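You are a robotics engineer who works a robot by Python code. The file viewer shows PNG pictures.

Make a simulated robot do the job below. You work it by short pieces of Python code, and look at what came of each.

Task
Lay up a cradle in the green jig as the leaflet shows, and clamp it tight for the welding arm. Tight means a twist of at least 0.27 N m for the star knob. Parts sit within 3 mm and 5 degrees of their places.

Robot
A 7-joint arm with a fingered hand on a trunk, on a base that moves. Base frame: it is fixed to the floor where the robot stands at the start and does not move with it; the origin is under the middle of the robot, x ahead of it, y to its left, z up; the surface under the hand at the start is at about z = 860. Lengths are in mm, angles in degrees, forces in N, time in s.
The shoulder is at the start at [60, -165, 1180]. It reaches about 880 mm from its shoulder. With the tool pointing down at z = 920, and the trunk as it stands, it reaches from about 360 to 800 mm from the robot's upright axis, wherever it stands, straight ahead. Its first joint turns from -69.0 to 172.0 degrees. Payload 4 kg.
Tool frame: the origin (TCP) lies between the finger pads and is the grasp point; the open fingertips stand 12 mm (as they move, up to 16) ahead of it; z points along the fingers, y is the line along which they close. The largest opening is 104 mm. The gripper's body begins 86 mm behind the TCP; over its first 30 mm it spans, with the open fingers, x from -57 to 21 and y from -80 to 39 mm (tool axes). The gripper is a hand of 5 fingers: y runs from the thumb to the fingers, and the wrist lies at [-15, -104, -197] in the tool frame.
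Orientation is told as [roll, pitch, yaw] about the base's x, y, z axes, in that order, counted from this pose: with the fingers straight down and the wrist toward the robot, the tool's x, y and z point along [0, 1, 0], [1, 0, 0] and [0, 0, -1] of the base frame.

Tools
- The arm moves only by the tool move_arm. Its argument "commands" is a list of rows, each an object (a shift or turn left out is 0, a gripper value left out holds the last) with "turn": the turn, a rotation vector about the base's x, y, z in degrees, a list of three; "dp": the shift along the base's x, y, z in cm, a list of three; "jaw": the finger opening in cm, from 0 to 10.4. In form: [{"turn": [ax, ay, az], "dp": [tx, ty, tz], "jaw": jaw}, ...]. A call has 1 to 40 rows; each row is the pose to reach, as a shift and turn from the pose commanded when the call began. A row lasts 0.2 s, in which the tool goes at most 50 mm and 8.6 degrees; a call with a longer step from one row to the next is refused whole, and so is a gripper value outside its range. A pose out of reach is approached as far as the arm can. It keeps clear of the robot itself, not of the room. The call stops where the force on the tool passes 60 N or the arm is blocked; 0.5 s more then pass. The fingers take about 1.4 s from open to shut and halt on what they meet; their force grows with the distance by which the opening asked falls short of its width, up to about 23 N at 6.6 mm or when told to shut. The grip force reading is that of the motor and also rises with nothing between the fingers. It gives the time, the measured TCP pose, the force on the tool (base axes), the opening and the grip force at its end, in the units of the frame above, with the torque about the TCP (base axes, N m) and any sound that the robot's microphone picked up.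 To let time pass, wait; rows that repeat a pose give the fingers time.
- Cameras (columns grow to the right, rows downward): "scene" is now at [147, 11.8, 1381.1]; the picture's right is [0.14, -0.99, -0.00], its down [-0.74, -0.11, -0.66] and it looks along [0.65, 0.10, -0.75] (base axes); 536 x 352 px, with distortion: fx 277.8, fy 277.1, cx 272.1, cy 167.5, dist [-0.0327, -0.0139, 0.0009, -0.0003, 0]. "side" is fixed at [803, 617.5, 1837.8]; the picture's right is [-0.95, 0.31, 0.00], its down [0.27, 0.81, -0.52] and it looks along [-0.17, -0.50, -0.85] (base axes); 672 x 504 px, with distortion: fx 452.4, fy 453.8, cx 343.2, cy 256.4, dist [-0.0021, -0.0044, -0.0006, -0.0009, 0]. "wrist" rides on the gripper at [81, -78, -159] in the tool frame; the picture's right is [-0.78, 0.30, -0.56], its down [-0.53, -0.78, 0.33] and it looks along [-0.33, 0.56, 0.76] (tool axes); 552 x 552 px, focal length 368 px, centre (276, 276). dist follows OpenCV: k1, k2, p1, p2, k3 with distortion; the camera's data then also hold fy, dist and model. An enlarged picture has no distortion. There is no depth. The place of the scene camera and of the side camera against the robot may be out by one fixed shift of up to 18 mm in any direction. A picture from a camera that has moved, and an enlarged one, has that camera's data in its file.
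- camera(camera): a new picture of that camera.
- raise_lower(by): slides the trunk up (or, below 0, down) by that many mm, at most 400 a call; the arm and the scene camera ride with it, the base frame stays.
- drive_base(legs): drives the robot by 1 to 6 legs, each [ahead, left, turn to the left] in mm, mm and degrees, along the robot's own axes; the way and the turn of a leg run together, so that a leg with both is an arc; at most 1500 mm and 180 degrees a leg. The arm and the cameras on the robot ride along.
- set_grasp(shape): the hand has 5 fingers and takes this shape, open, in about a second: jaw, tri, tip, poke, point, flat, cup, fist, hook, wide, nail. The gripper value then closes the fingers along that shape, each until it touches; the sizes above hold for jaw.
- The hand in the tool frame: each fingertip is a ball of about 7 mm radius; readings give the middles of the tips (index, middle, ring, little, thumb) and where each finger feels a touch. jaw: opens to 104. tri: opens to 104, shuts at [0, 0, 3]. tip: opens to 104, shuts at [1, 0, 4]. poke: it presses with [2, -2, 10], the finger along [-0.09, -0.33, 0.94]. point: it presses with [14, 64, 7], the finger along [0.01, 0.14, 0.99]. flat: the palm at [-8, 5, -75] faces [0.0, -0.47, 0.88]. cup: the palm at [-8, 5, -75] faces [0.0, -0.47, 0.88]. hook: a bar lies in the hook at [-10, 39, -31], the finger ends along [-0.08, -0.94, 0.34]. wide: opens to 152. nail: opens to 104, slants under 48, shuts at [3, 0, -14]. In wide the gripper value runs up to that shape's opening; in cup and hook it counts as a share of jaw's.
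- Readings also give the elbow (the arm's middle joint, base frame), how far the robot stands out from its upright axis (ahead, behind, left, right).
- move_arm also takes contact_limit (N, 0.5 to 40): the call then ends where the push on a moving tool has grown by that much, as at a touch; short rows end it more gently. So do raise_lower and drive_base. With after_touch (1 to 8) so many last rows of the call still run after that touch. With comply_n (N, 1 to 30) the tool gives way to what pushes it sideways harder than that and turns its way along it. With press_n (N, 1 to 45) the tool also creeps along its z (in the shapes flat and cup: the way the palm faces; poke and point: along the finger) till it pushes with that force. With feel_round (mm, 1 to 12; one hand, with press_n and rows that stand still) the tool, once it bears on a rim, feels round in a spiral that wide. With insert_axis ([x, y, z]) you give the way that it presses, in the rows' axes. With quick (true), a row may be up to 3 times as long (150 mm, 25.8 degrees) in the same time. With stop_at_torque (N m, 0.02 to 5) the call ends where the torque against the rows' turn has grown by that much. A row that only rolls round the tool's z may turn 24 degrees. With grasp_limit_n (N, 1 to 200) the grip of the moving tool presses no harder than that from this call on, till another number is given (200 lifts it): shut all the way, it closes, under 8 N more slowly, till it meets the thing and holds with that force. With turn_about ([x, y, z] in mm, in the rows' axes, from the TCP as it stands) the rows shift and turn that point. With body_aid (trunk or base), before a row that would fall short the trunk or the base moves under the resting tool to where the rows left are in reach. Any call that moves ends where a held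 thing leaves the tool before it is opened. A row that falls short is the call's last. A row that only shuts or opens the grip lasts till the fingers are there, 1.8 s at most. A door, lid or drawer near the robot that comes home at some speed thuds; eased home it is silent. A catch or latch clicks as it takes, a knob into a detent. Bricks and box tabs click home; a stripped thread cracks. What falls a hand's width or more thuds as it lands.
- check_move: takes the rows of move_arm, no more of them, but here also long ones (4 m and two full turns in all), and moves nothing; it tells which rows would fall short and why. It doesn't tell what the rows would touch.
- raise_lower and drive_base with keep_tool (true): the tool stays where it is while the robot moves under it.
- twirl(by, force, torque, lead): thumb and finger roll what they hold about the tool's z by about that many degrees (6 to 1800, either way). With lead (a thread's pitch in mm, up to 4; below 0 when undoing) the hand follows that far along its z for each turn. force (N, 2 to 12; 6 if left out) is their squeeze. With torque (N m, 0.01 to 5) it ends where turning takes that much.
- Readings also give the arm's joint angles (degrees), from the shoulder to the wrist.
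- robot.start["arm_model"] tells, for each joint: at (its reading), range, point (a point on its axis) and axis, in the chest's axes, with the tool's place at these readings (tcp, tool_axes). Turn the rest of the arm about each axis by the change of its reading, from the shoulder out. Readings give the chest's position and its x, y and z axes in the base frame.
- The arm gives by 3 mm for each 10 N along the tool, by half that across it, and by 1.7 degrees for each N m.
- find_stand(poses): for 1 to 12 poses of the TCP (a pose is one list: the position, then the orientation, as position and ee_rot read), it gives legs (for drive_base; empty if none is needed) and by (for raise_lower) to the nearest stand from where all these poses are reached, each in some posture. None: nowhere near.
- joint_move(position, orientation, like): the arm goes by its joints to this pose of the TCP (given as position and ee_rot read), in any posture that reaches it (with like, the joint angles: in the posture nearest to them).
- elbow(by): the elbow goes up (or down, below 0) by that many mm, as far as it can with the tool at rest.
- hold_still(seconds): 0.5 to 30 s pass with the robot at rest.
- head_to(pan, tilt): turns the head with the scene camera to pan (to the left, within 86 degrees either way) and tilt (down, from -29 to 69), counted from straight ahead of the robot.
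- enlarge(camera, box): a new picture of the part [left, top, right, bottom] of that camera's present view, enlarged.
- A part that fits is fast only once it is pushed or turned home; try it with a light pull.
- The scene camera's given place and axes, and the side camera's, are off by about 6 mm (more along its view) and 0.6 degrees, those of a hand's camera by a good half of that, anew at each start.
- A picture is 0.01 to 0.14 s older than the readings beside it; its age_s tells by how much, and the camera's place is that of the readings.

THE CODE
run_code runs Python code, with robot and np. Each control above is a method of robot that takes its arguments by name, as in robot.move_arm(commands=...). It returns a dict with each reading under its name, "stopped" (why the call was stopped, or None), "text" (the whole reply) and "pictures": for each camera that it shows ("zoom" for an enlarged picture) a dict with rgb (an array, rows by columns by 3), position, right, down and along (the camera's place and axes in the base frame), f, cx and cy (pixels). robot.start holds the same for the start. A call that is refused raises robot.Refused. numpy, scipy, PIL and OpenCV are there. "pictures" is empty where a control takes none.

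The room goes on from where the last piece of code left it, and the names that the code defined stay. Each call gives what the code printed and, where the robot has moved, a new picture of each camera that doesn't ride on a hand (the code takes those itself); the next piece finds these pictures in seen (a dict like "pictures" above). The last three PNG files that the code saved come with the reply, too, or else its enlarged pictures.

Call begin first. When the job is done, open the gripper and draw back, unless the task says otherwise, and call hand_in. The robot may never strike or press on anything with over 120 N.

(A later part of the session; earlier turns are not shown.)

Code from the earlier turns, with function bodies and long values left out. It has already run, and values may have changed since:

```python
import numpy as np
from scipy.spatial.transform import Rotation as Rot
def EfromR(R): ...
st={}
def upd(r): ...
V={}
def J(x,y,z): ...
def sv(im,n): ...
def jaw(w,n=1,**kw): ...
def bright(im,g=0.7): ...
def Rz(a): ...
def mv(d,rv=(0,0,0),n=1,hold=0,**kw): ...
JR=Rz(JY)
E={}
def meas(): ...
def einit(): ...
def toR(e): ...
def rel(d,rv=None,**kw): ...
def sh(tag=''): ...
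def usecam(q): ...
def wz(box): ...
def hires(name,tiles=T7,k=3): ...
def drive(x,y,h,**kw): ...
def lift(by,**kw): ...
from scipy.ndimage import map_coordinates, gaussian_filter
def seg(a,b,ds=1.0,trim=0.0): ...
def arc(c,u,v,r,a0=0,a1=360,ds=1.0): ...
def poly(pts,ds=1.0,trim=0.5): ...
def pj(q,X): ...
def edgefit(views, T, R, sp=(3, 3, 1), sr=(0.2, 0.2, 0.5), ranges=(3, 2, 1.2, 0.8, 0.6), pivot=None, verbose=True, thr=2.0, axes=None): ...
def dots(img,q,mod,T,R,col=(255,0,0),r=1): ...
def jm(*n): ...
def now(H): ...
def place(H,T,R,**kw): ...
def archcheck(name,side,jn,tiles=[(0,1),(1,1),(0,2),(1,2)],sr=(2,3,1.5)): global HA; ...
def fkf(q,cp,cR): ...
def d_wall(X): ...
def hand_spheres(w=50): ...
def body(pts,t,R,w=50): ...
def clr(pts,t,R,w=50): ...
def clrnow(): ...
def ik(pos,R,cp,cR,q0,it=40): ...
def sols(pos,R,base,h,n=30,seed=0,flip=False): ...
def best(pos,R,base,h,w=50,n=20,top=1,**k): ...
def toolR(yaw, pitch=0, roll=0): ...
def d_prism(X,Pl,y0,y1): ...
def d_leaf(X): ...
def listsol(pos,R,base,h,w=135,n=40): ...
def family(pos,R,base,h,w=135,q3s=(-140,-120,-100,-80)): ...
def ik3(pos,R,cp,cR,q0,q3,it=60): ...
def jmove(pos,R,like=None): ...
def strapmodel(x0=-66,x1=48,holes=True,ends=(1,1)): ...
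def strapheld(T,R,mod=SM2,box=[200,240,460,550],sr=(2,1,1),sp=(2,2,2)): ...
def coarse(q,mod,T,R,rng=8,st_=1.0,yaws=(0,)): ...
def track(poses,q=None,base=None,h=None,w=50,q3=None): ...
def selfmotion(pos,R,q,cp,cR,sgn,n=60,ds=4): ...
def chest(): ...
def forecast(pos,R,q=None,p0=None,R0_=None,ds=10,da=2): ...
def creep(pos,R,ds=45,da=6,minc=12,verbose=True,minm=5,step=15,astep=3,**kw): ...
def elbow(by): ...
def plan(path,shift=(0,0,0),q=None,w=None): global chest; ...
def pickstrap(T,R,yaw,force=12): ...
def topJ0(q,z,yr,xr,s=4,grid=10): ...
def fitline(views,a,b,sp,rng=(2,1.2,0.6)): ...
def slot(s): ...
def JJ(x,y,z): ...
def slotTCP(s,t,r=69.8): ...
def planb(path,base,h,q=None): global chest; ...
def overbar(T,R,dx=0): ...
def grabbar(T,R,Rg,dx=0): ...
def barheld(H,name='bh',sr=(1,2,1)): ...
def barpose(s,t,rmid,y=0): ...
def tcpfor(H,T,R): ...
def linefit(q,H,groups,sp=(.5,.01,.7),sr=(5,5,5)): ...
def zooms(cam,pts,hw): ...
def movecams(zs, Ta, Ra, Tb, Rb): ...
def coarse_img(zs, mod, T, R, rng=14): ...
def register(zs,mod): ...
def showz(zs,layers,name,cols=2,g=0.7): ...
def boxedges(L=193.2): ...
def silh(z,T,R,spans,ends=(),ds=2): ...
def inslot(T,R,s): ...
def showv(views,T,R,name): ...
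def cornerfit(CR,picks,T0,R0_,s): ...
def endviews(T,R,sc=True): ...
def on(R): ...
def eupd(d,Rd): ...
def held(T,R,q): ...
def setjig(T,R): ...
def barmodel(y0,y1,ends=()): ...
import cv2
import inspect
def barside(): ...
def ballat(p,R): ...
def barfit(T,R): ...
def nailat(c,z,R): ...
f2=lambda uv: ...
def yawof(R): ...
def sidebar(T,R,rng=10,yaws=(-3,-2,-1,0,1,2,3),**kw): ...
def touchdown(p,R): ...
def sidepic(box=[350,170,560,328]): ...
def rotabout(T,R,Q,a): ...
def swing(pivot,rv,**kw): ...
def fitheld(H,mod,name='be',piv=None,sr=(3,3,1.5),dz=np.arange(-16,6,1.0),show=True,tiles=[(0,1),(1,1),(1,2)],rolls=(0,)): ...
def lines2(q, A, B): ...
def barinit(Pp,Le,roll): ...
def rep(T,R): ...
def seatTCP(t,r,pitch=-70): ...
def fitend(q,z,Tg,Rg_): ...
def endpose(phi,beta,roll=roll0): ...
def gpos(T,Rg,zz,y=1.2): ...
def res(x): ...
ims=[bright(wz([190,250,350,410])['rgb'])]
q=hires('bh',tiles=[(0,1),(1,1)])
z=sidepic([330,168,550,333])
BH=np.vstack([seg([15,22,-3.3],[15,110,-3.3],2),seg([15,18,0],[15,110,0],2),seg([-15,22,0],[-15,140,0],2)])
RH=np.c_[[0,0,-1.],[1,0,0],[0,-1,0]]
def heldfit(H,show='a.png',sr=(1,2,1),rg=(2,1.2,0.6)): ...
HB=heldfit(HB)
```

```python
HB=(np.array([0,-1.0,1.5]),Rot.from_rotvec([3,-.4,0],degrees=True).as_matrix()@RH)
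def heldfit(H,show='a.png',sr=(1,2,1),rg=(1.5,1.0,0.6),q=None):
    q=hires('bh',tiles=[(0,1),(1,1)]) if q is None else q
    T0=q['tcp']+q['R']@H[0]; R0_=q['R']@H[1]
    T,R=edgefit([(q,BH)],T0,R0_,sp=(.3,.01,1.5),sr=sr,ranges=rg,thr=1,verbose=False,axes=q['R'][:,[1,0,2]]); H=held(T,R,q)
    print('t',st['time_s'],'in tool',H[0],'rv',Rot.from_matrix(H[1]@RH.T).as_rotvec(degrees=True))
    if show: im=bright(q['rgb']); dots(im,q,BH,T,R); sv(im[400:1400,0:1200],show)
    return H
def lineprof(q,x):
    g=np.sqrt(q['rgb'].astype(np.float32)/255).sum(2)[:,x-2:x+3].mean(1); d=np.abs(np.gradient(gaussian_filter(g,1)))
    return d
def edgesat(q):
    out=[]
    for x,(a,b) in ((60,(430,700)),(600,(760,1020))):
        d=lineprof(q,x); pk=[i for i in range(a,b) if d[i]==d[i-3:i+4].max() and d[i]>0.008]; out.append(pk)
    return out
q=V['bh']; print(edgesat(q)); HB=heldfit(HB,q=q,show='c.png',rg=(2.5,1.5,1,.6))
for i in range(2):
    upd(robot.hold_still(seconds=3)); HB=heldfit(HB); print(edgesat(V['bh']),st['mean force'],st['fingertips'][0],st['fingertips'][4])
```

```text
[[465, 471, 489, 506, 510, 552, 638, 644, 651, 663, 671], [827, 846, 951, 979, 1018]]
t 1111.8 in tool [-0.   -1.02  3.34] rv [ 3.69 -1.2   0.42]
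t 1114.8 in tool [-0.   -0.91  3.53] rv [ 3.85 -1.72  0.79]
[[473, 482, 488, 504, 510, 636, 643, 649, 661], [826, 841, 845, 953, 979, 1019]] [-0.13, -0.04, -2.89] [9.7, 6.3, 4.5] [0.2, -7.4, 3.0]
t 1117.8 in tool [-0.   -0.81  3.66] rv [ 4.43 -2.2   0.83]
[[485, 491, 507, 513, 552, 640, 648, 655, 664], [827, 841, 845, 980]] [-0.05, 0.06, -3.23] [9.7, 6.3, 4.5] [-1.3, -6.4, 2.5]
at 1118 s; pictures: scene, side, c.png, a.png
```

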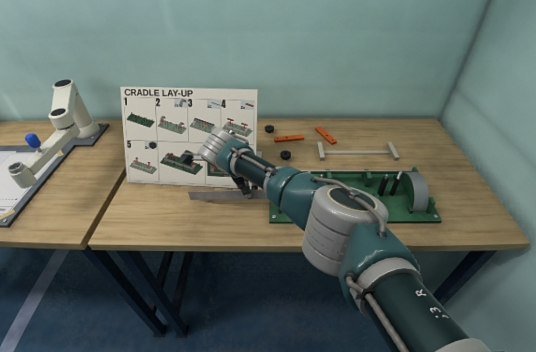

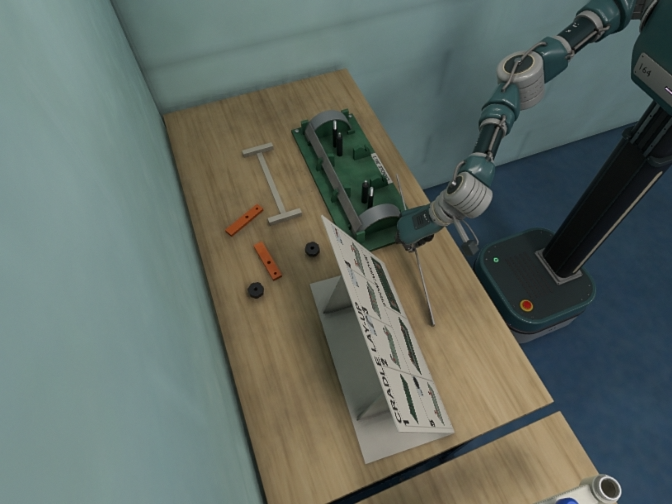

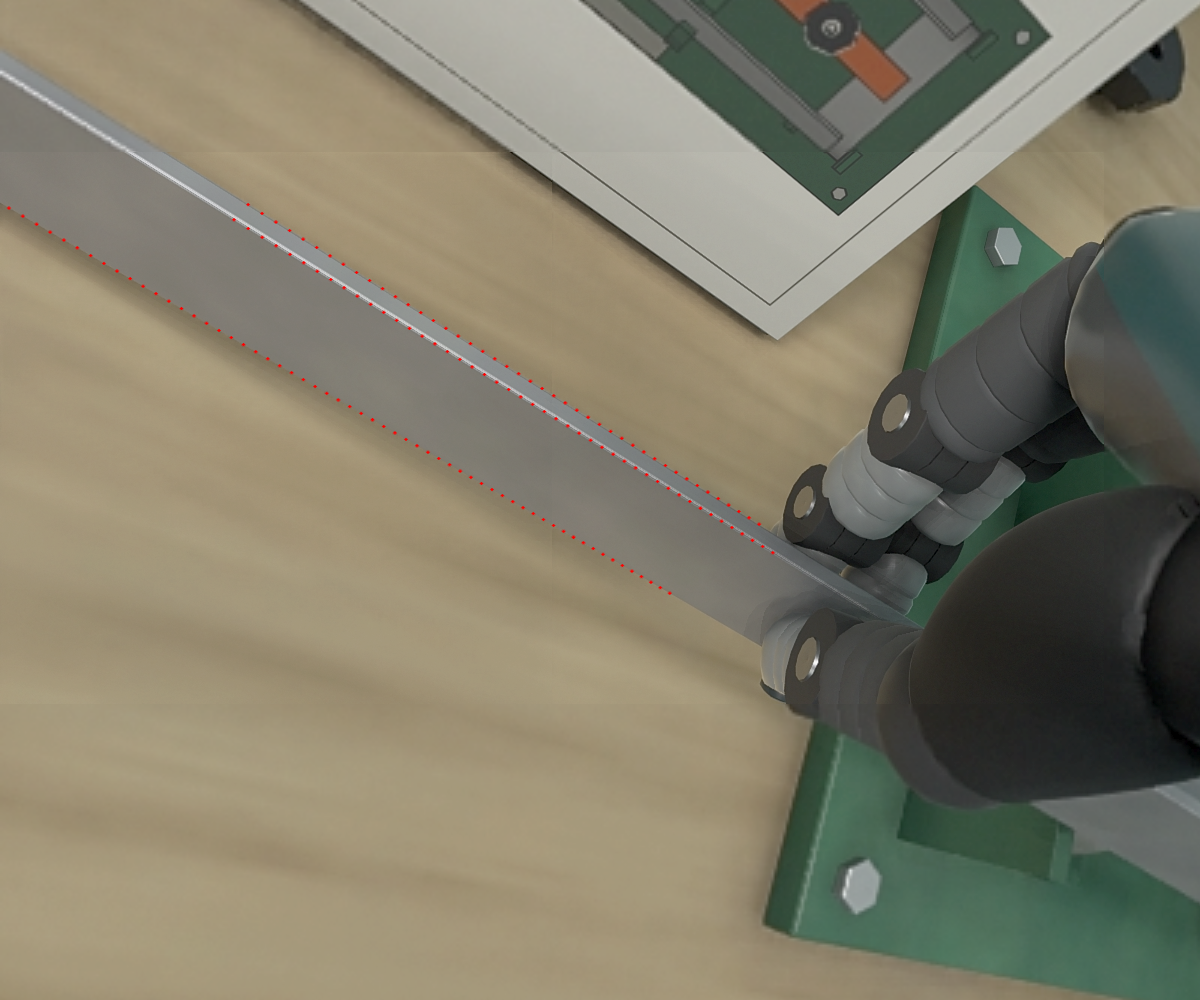

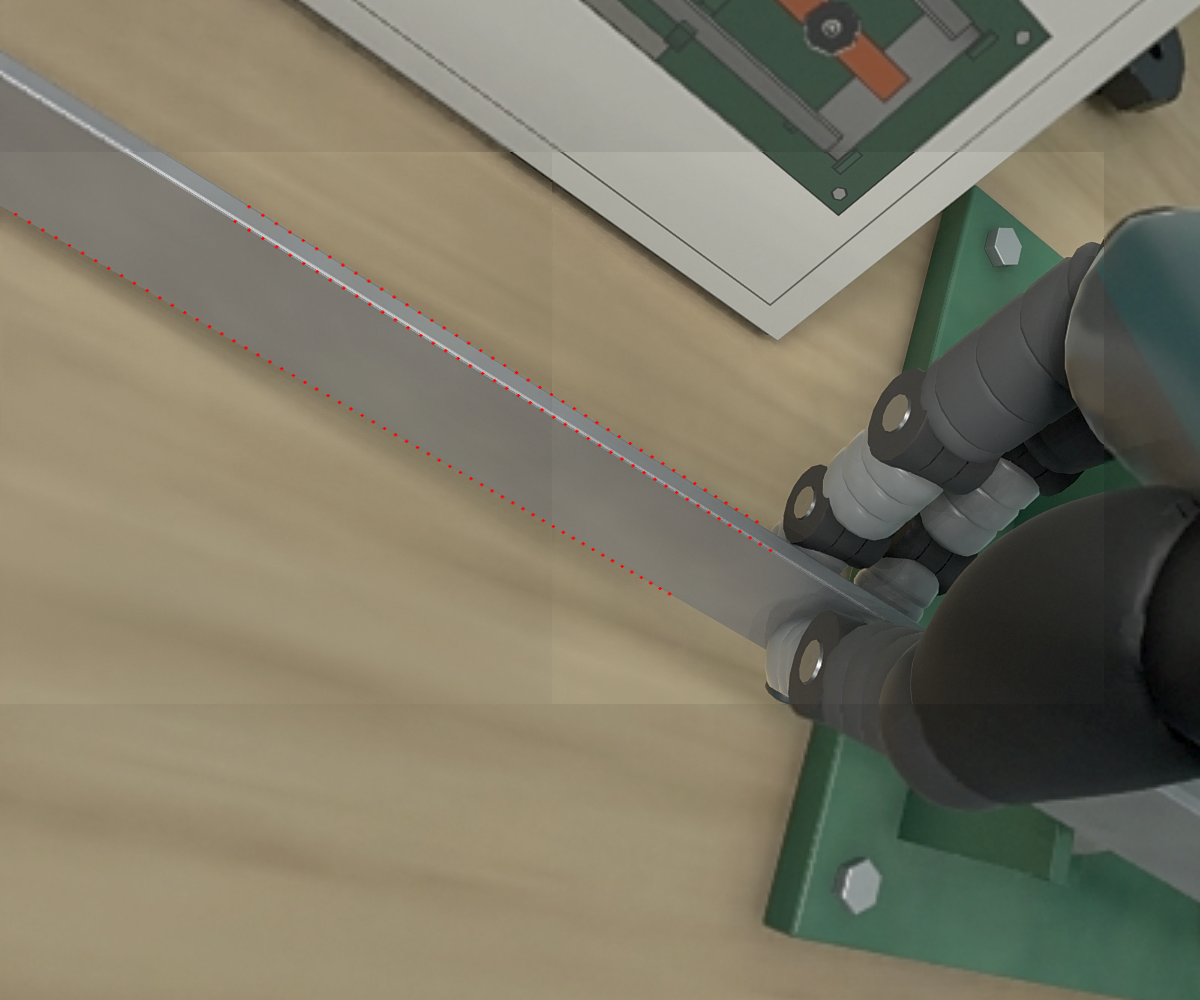

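```python
HB=(np.array([0,-1.0,3.3]),Rot.from_rotvec([3.7,-1.0,0.3],degrees=True).as_matrix()@RH)
def bp(x,y,z,tilt,yaw=0):
    return J(x,y,z),JR@Rz(yaw)@Rot.from_euler('y',-tilt,degrees=True).as_matrix()
path=[(E['p']+[0,0,10],E['R']),tcpfor(HB,*bp(-62,294,960,80)),tcpfor(HB,*bp(-66,294,958,62)),tcpfor(HB,*bp(-66,150,958,62)),tcpfor(HB,*bp(-66,0,958,60)),tcpfor(HB,*barpose(-1,-26,85)),tcpfor(HB,*barpose(-1,0,69.7))]
print([EfromR(p[1]) for p in path])
for b,h in [((-110,-20,3.6),1292),((-60,-20,3.6),1292),((-60,-20,3.6),1340)]:
    print(b,h); planb(path,b,h)
```

```text
[array([-12.69,   8.58,  -9.32]), array([1.01, 6.3 , 3.61]), array([ 1.1 , 24.3 ,  3.62]), array([ 1.1 , 24.3 ,  3.62]), array([ 1.11, 26.3 ,  3.63]), array([ 1.12, 27.8 ,  3.63]), array([ 1.12, 27.8 ,  3.63])]
(-110, -20, 3.6) 1292
   [458. 106. 933.] [ 66.   2. -82.  71.  35. -95.  75.] (17, 2) clr -14 elbow [ 272. -151. 1157.]
   [441. 102. 964.] [ 64.  15. -78.  91.  36. -85.  73.] (21, 6) clr 59 elbow [ 267. -227. 1150.]
   [438. 102. 961.] [ 66.  10. -73.  76.  53. -89.  62.] (26, 6) clr 78 elbow [ 274. -199. 1159.]
   [446. -42. 961.] [ 63.  30. -69.  89.  57. -87.  54.] (26, 6) clr 78 elbow [ 243. -319. 1162.]
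   [ 455. -192.  961.] [ 61.  47. -65.  88.  65. -83.  37.] (28, 6) clr 148 elbow [ 193. -403. 1181.]
   [ 461. -191.  942.] [ 60.  45. -66.  84.  65. -82.  36.] (33, 6) clr 229 elbow [ 198. -393. 1174.]
   [ 460. -191.  912.] [ 58.  44. -67.  82.  64. -78.  35.] (34, 6) clr 235 elbow [ 196. -389. 1163.]
(-60, -20, 3.6) 1292
   [458. 106. 933.] [  64.    4.  -83.   83.   34. -101.   81.] (14, 6) clr -28 elbow [ 317. -166. 1144.]
   [441. 102. 964.] [ 62.  16. -79. 101.  34. -91.  79.] (15, 6) clr 59 elbow [ 310. -237. 1140.]
   [438. 102. 961.] [ 63.  13. -73.  88.  52. -93.  69.] (22, 6) clr 78 elbow [ 316. -217. 1146.]
   [446. -42. 961.] [ 60.  34. -70. 101.  56. -90.  61.] (22, 6) clr 78 elbow [ 278. -340. 1154.]
   [ 455. -192.  961.] [ 57.  53. -65. 101.  65. -83.  44.] (26, 6) clr 148 elbow [ 215. -429. 1183.]
   [ 461. -191.  942.] [ 57.  51. -66.  97.  65. -82.  42.] (33, 6) clr 200 elbow [ 220. -421. 1176.]
   [ 460. -191.  912.] [ 54.  51. -67.  95.  63. -78.  42.] (34, 6) clr 205 elbow [ 218. -418. 1165.]
(-60, -20, 3.6) 1340
   [458. 106. 933.] [ 60.   3. -85.  78.  31. -96.  82.] (17, 2) clr -16 elbow [ 307. -162. 1172.]
   [441. 102. 964.] [ 59.  16. -83.  97.  30. -85.  80.] (20, 6) clr 59 elbow [ 301. -237. 1171.]
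   [438. 102. 961.] [ 60.  13. -77.  85.  49. -87.  69.] (28, 6) clr 78 elbow [ 308. -216. 1178.]
   [446. -42. 961.] [ 58.  34. -74.  97.  53. -83.  61.] (28, 6) clr 78 elbow [ 272. -339. 1191.]
   [ 455. -192.  961.] [ 56.  52. -70.  97.  62. -76.  44.] (32, 6) clr 148 elbow [ 215. -425. 1222.]
   [ 461. -191.  942.] [ 55.  50. -71.  93.  63. -75.  42.] (39, 6) clr 205 elbow [ 221. -416. 1214.]
   [ 460. -191.  912.] [ 53.  49. -72.  90.  61. -72.  41.] (41, 6) clr 211 elbow [ 220. -411. 1203.]
at 1118 s; pictures: none, as the robot has not moved
```

```python
rel([0,0,12],step=2,hold=1,quiet=True)
ok=creep(*tcpfor(HB,*bp(-66,294,950,85)),ds=60,da=10,step=3,astep=0.8,verbose=False); assert ok
upd(robot.hold_still(seconds=1)); sh()
HB2=heldfit(HB); print(edgesat(V['bh']))
z=sidepic([330,150,550,315]); im=bright(z['rgb']); dots(im,z,boxedges(),*now(HB2),r=0.6); sv(cv2.resize(im,None,fx=1.8,fy=1.8,interpolation=cv2.INTER_CUBIC),'b.png')
```

```text
[436.28 101.31 953.87] [ 70.  12. -82.  72.  38. -69.  65.] [165.7, -194.3, 1174.8] ((97, 'hand6'), (434, 'elbow')) [0.0, 0.4, -3.2] 
 est [436.28 101.31 953.87] [0.91 1.35 3.58] F [0.1, 0.3, -3.0] T [0.02, 0.02, 0.01] open 0.2 ff 16.6 stop None {'mean force': [-0.03, 0.0, -3.57], 'touch': [[9.3, -0.1, 3.6], [-8.5, 2.2, 2.6], None, None, [0.3, -2.9, 4.5]]}
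t 1128.0 in tool [ 0.   -1.12  4.89] rv [ 3.09 -0.46  1.13]
[[467, 551, 602, 619, 624], [824, 867, 888, 979, 986, 995, 1006, 1017]]
at 1128 s; pictures: scene, side, a.png, b.png
```

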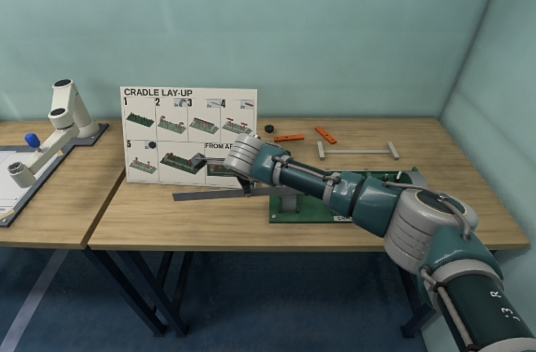

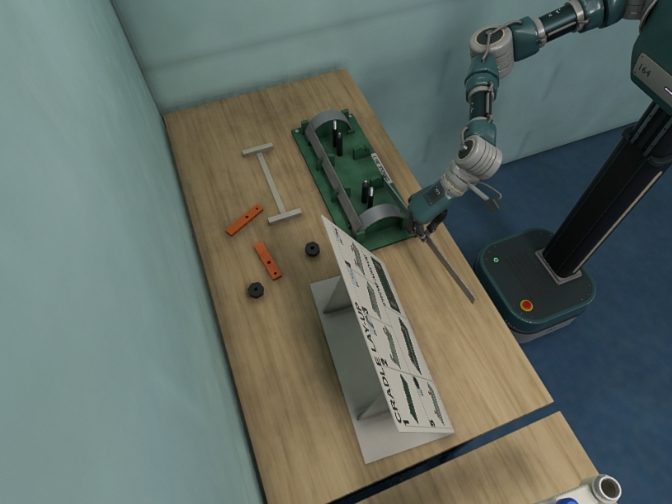

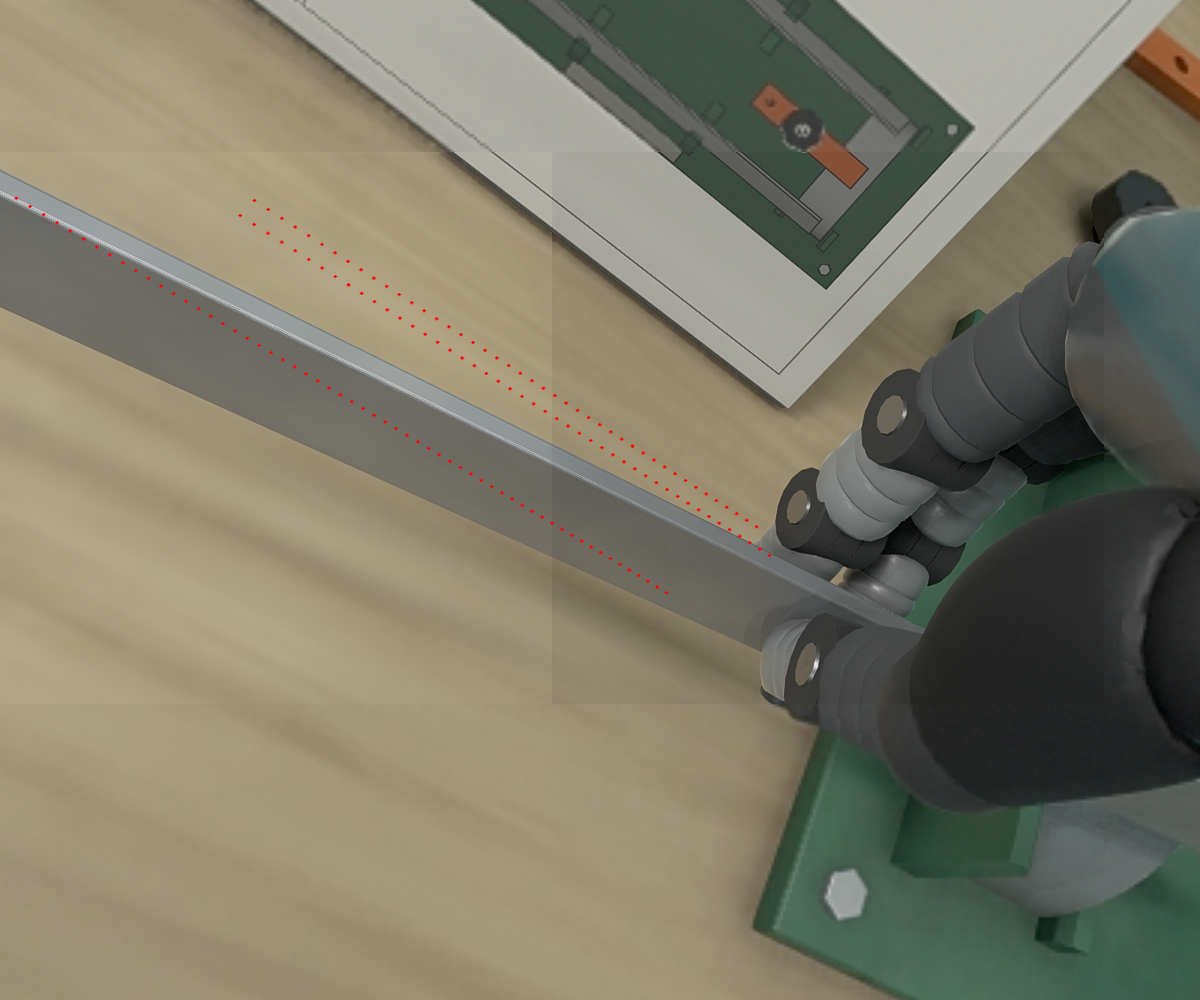

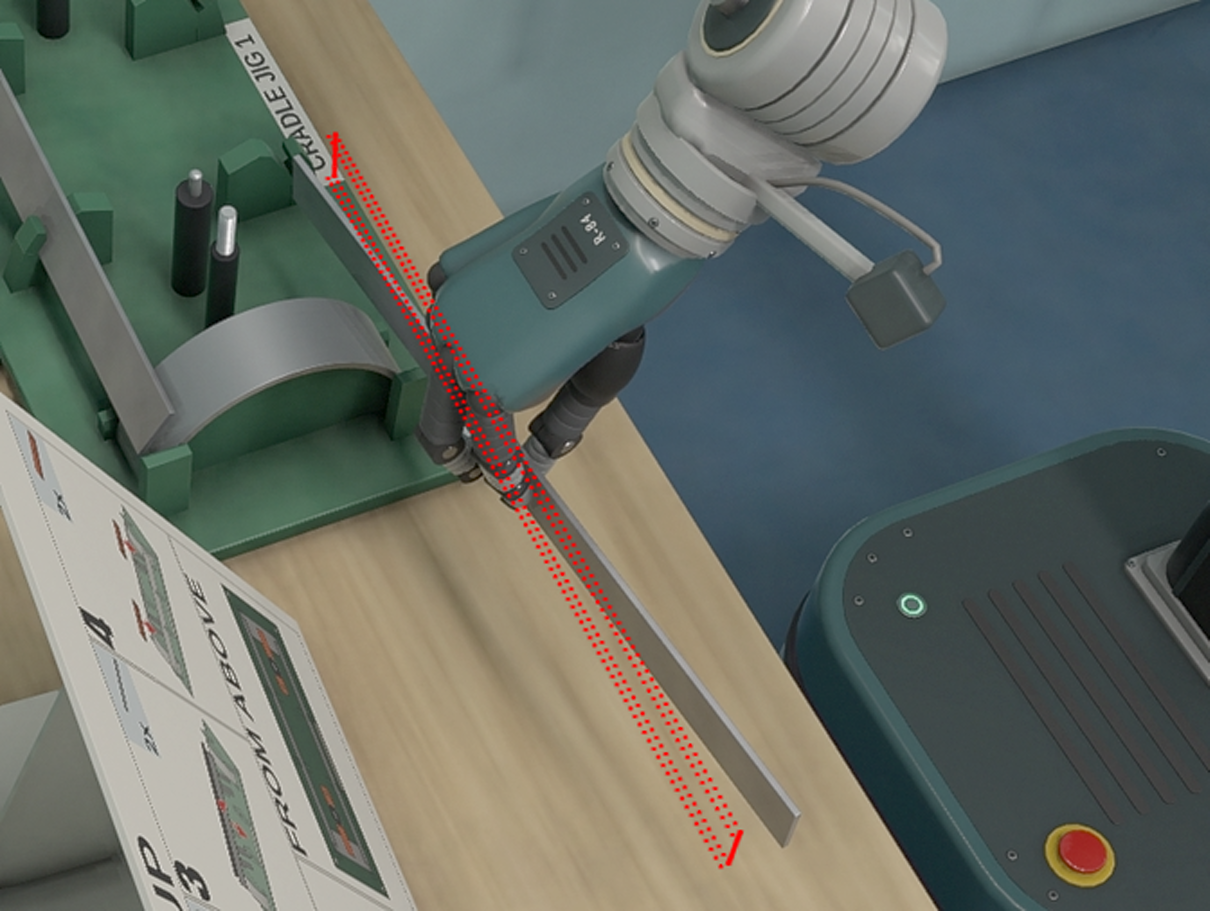

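```python
def wedge():
    q=usecam(robot.camera(camera='wrist')['pictures']['wrist']); g=np.sqrt(q['rgb'].astype(np.float32)/255); 
    s=(g[...,0]-g[...,2])[:,18:23].mean(1); idx=np.where(s[100:330]<0.075)[0]+100
    return (int(idx.min()),int(idx.max())) if len(idx) else None, q
ims=[]
for i in range(8):
    e,qq=wedge(); print(st['time_s'],e,st['fingertips'][:2],st['finger_force']); ims.append(qq['rgb'][120:400,0:340])
    upd(robot.hold_still(seconds=0.5))
sv(bright(np.vstack([np.hstack(ims[:4]),np.hstack(ims[4:])])),'a.png')
```

```text
1128.0 (200, 243) [[10.0, 3.9, 4.1], [-8.3, 6.1, 3.2]] 16.6
1128.5 (199, 243) [[10.0, 3.9, 4.1], [-8.3, 6.1, 3.2]] 15.7
1129.0 (199, 243) [[10.0, 3.9, 4.1], [-8.3, 6.1, 3.2]] 16.0
1129.5 (199, 243) [[10.0, 3.9, 4.1], [-8.3, 6.1, 3.2]] 16.2
1130.0 (198, 241) [[10.0, 3.9, 4.1], [-8.3, 6.1, 3.2]] 16.6
1130.5 (199, 241) [[10.0, 3.9, 4.1], [-8.3, 6.1, 3.2]] 16.2
1131.0 (199, 241) [[10.0, 3.9, 4.1], [-8.3, 6.1, 3.2]] 15.9
1131.5 (198, 241) [[10.0, 3.9, 4.1], [-8.3, 6.1, 3.2]] 16.2
at 1132 s; pictures: scene, side, a.png
```

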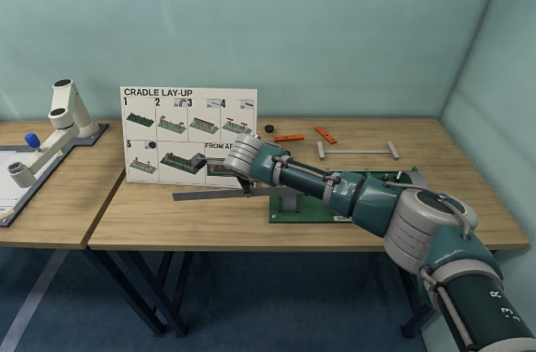

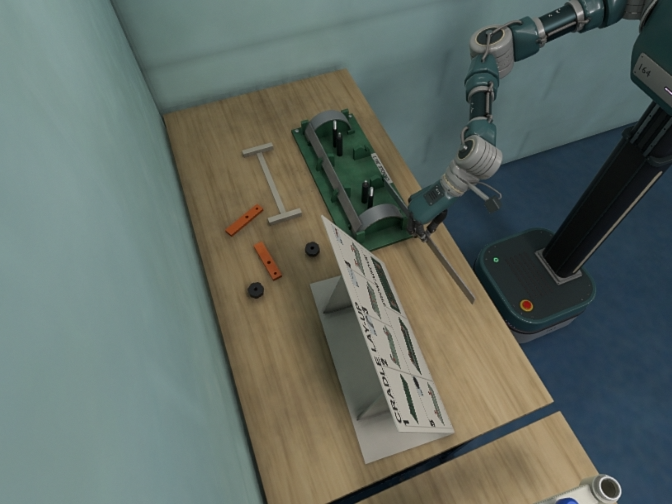

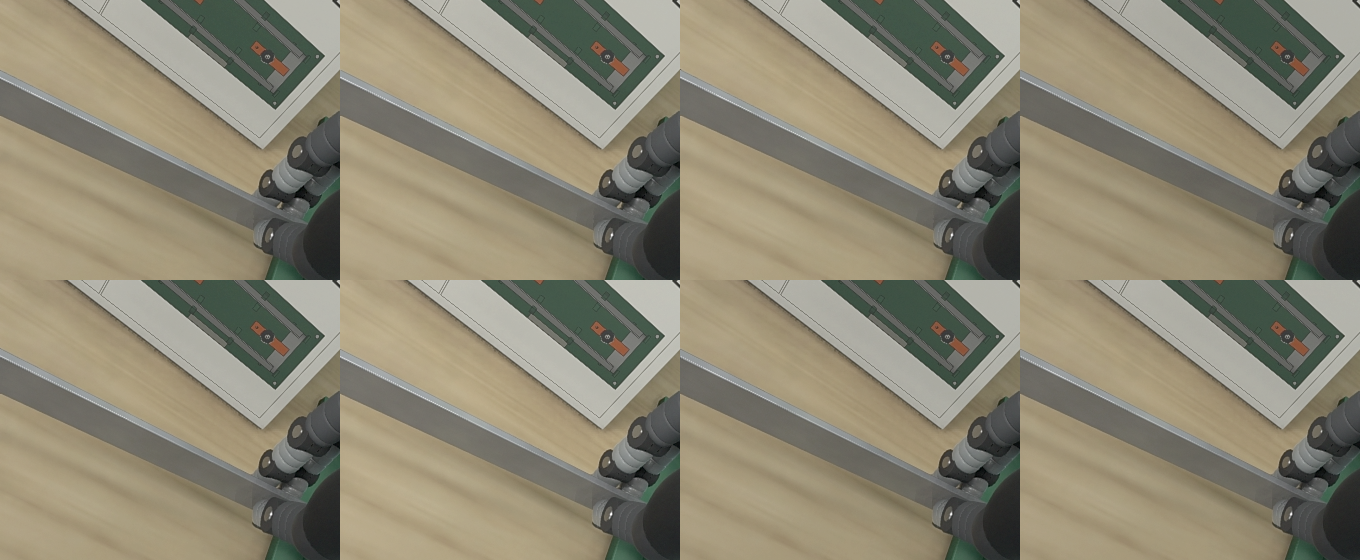

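```python
rel([0,0,10],step=2,hold=1,quiet=True)
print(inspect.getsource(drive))
p0=E['p'].copy()
drive(-110,-20,3.6,keep_tool=True); einit(); sh(); print(st['joint angles'],E['p']-p0)
e,qq=wedge(); print(e)
z=sidepic([330,150,550,315]); im=bright(z['rgb']); sv(cv2.resize(im,None,fx=1.6,fy=1.6,interpolation=cv2.INTER_CUBIC),'b.png')
```

```text
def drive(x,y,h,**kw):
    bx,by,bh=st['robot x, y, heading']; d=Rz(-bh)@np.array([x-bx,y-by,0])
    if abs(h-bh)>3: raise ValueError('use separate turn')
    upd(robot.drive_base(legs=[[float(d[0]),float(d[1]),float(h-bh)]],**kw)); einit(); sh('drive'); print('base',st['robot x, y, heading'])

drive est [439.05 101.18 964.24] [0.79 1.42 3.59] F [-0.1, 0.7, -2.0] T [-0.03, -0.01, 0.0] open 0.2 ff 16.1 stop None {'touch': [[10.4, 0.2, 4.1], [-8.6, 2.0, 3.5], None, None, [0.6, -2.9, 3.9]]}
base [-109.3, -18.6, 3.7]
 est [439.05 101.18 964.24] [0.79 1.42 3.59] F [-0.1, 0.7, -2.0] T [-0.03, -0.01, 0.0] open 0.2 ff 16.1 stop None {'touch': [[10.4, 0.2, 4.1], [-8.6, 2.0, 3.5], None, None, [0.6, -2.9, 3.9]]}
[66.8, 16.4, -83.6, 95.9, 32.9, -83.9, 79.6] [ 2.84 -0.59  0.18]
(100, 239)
at 1136 s; pictures: scene, side, b.png
```

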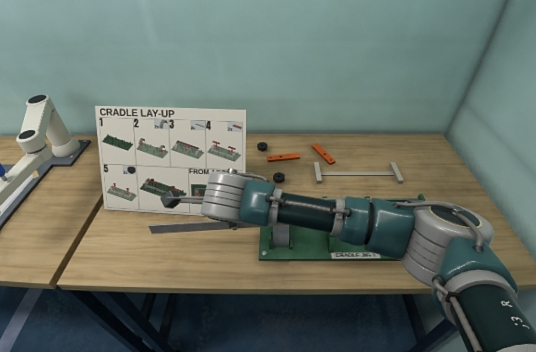

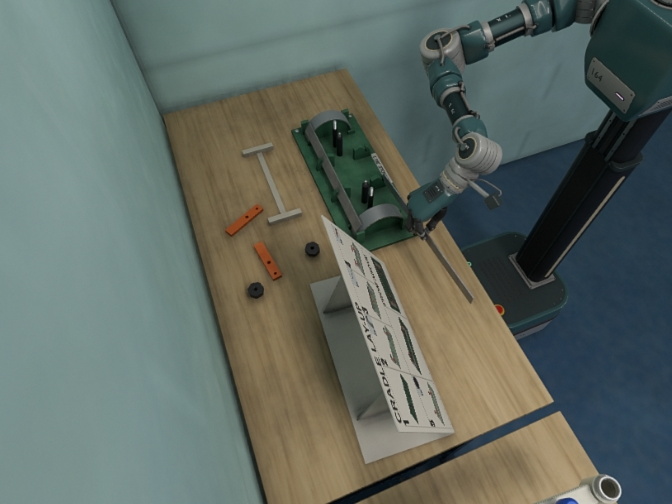

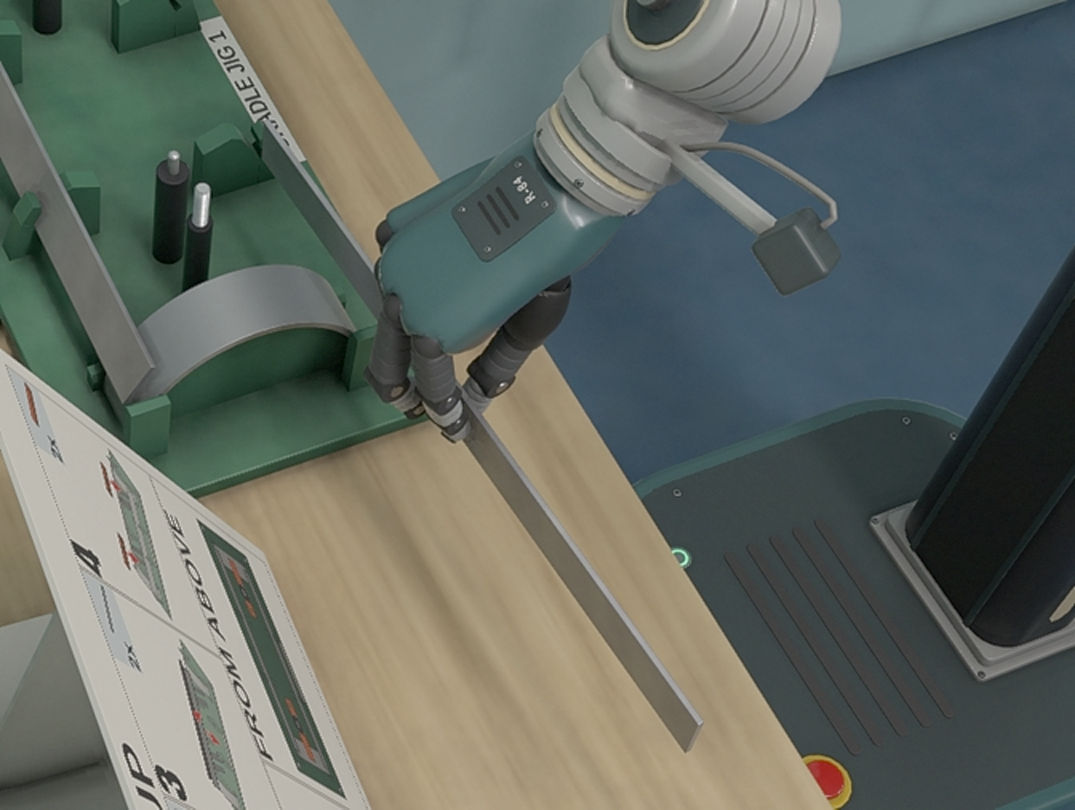

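```python
def score(q,g,mod,T,R):
    gx,gy=g; X=T+mod[:,:3]@R.T; uv,_=pj(q,X); u2,_=pj(q,X+0.1*mod[:,3:6]@R.T); t=u2-uv; t/=np.linalg.norm(t,axis=1)[:,None]
    ok=(uv[:,0]>1)&(uv[:,1]>1)&(uv[:,0]<gx.shape[1]-2)&(uv[:,1]<gx.shape[0]-2)
    i=np.round(uv[ok,1]).astype(int); j=np.round(uv[ok,0]).astype(int); t=t[ok]
    return np.sqrt(np.linalg.norm(-gx[i,j]*t[:,1:2]+gy[i,j]*t[:,0:1],axis=1)).sum()/len(mod)
def grads(q,s=1.5):
    g=gaussian_filter(np.sqrt(q['rgb'].astype(np.float32)/255)*255,(s,s,0)); gy,gx=np.gradient(g,axis=(0,1)); return gx,gy
def wristbar(H,show='a.png',tiles=[(0,1),(1,1)]):
    q=hires('bh',tiles=tiles); g=grads(q); best=(-1,)
    for a in np.arange(-12,12.1,0.3):
        for dy in (-1.5,-1,-.5,0,.5,1,1.5):
          for dr in (-3,0,3):
            Hn=(H[0]+[0,dy,0],Rot.from_rotvec([dr,0,a],degrees=True).as_matrix()@H[1]); s=score(q,g,BH,q['tcp']+q['R']@Hn[0],q['R']@Hn[1])
            if s>best[0]: best=(s,Hn)
    return heldfit(best[1],show,q=q,sr=(.15,2,1.5),rg=(1.2,.8,.5)),q
BS=np.vstack([seg([x,y0,z_],[x,y1,z_],3) for x,z_ in ((15,0),(-15,-3.3)) for y0,y1 in ((30,190),(-190,-110))]+[seg([-13,e*193.2,-3.3],[13,e*193.2,-3.3],1.5) for e in (1,-1)])
def bothbar(H,box,show=True,mod=BS):
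    H,q=wristbar(H); z=sidepic(box); g=grads(z,0.8)
    T=q['tcp']+q['R']@H[0]; R=q['R']@H[1]
    nw=np.cross(R[:,1],q['position']-T); nw/=np.linalg.norm(nw); best=(-1,)
    for a in np.arange(-4,4.1,0.33):
        Rn=Rot.from_rotvec(a*nw,degrees=True).as_matrix()@R
        for u in np.arange(-6,6.1,1):
            for v in np.arange(-6,6.1,1.5):
                d=u*np.array(z['right'])+v*np.array(z['down']); s=score(z,g,mod,T+d,Rn)
                if s>best[0]: best=(s,T+d,Rn,a)
    Ts,Rs=edgefit([(z,mod)],best[1],best[2],sp=(1,1,1),sr=(.3,1,.3),ranges=(1.5,1),thr=1,verbose=False)
    ns=np.cross(Rs[:,1],z['position']-Ts); ns/=np.linalg.norm(ns); d=np.cross(nw,ns); d*=np.sign(d@R[:,1]); ang=np.degrees(np.arcsin(np.linalg.norm(d))); d/=np.linalg.norm(d)
    R2=Rot.from_rotvec(np.cross(R[:,1],d)).as_matrix()@R; H=held(T,R2,q)
    print('coarse a',round(best[3],2),'planes',round(ang),'side shift',Ts-T,'rv',Rot.from_matrix(H[1]@RH.T).as_rotvec(degrees=True),'dir J',JR.T@d*57.3)
    im=bright(z['rgb']); dots(im,z,mod,Ts,Rs,r=0.6); sv(cv2.resize(im,None,fx=1.6,fy=1.6,interpolation=cv2.INTER_CUBIC),'b.png')
    return H,q,z,(Ts,Rs)
HB=(np.array([0,-1.5,4.]),HB[1])
HB,q,z,_=bothbar(HB,[330,150,550,315])
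```

```text
t 1136.2 in tool [ 0.   -1.91  4.22] rv [ 1.53 -1.12 -4.57]
coarse a -0.04 planes 49 side shift [-1.81  3.52 -1.22] rv [ 1.53 -1.14 -4.56] dir J [-4.83 57.1  -0.15]
at 1136 s; pictures: a.png, b.png
```

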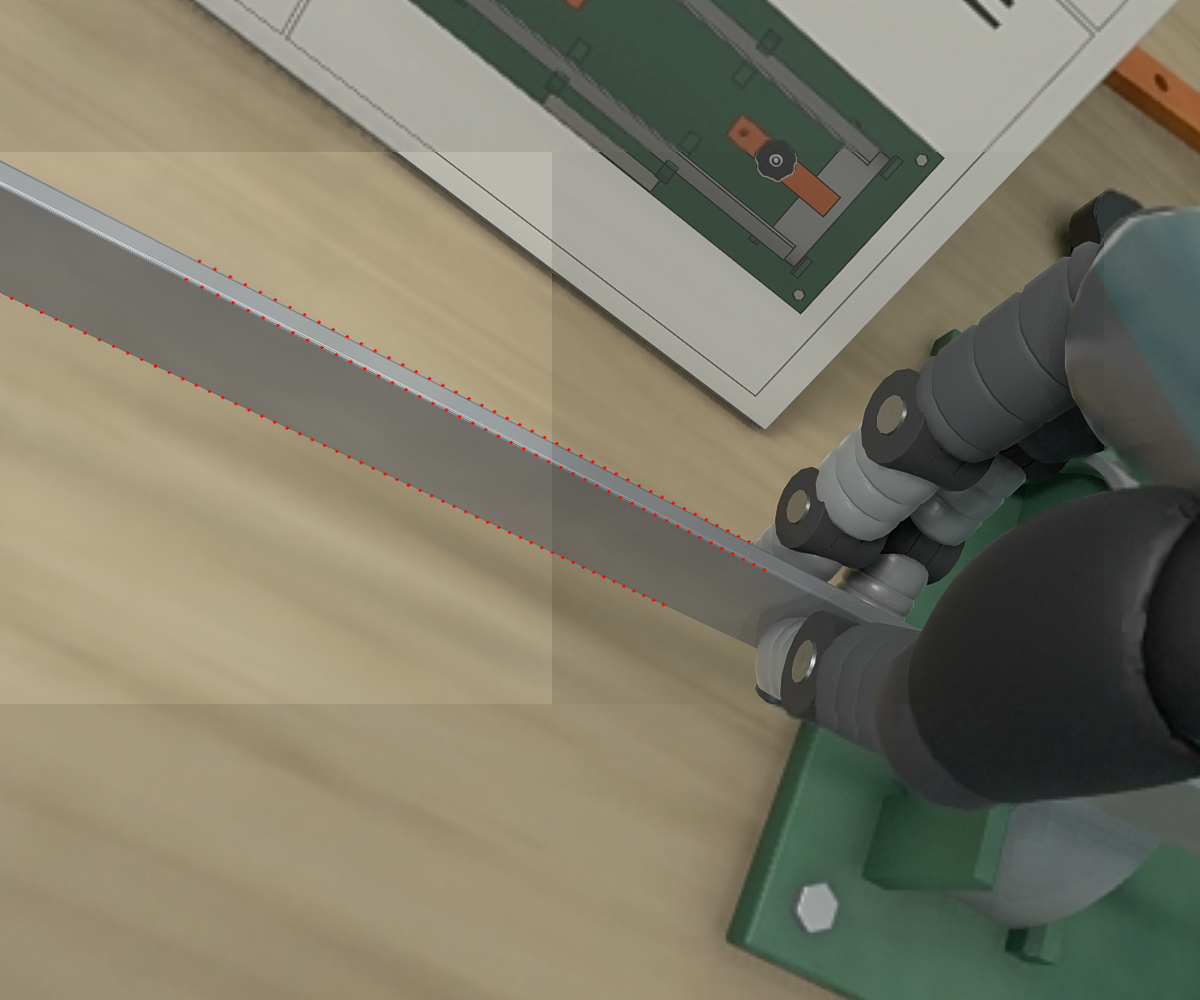

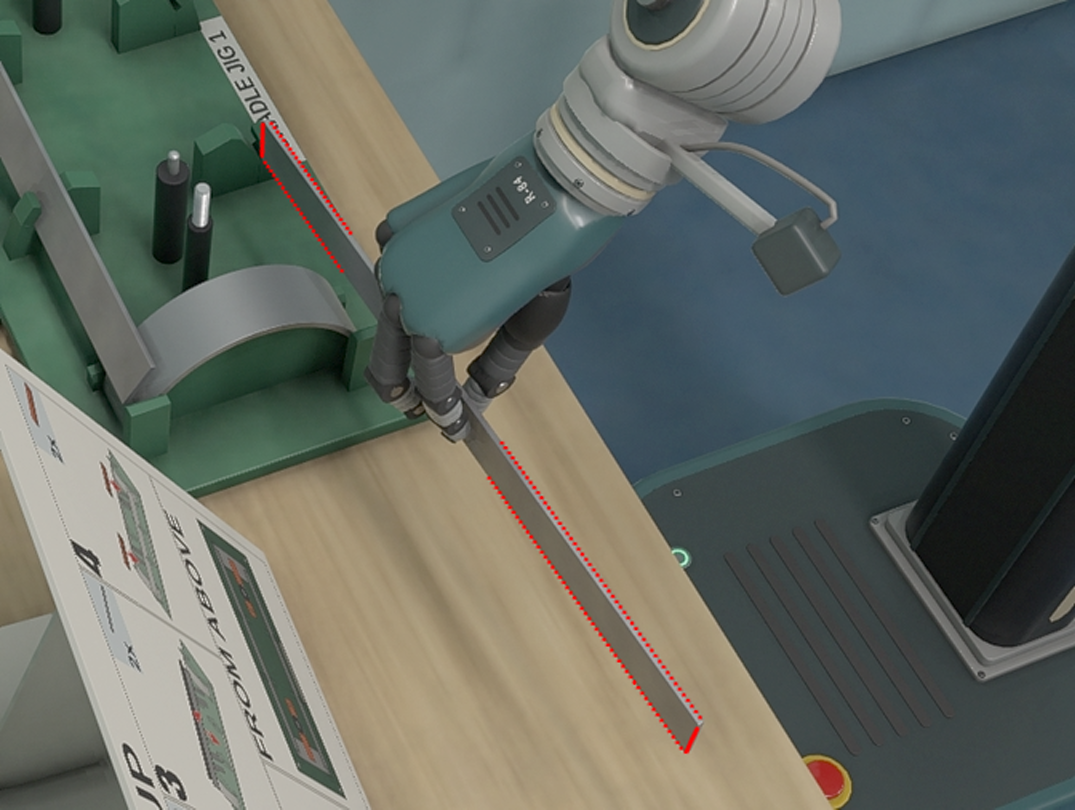

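```python
ok=creep(*tcpfor(HB,*bp(-68,150,960,86,2)),ds=160,da=10,step=5,astep=0.3,verbose=False); assert ok
HB,q=wristbar(HB,None); print(JR.T@now(HB)[1][:,1]*57.3)
ok=creep(*tcpfor(HB,*bp(-68,0,960,86,0)),ds=160,da=10,step=5,astep=0.3,verbose=False); assert ok
upd(robot.hold_still(seconds=1)); sh()
q=hires('j',tiles=[(0,0),(1,0),(0,1),(1,1),(1,2),(2,2)]); sv(bright(q['rgb']),'c.png')
HB,q,z,_=bothbar(HB,[300,85,490,228])
```

```text
[442.94 -41.41 964.23] [ 65.  38. -81. 108.  37. -79.  75.] [228.4, -356.2, 1176.0] ((154, 'hand2'), (269, 'elbow')) [0.2, -0.2, -3.6] 
t 1142.4 in tool [ 0.   -1.35  4.49] rv [ 2.53 -1.08 -0.9 ]
[ 1.82 57.27 -0.01]
[ 453.48 -192.91  965.3 ] [ 64.  61. -80. 110.  43. -61.  61.] [145.0, -451.4, 1211.1] ((285, 'hand2'), (174, 'elbow')) [-0.1, -0.1, -3.2] 
 est [ 453.48 -192.91  965.3 ] [0.96 1.28 2.36] F [0.0, -0.2, -4.2] T [0.03, 0.02, 0.01] open 0.2 ff 16.4 stop None {'mean force': [-0.26, -0.07, -2.93], 'touch': [[9.6, 1.4, 3.5], [-8.9, 0.9, 3.6], None, None, [0.4, -2.2, 4.4]]}
t 1150.0 in tool [ 0.   -1.71  4.47] rv [ 2.59 -1.16 -3.32]
coarse a -1.03 planes 49 side shift [-1.37  6.04 -3.51] rv [ 2.56 -2.13 -2.86] dir J [-1.94 57.26 -1.02]
at 1150 s; pictures: scene, side, c.png, a.png, b.png
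```

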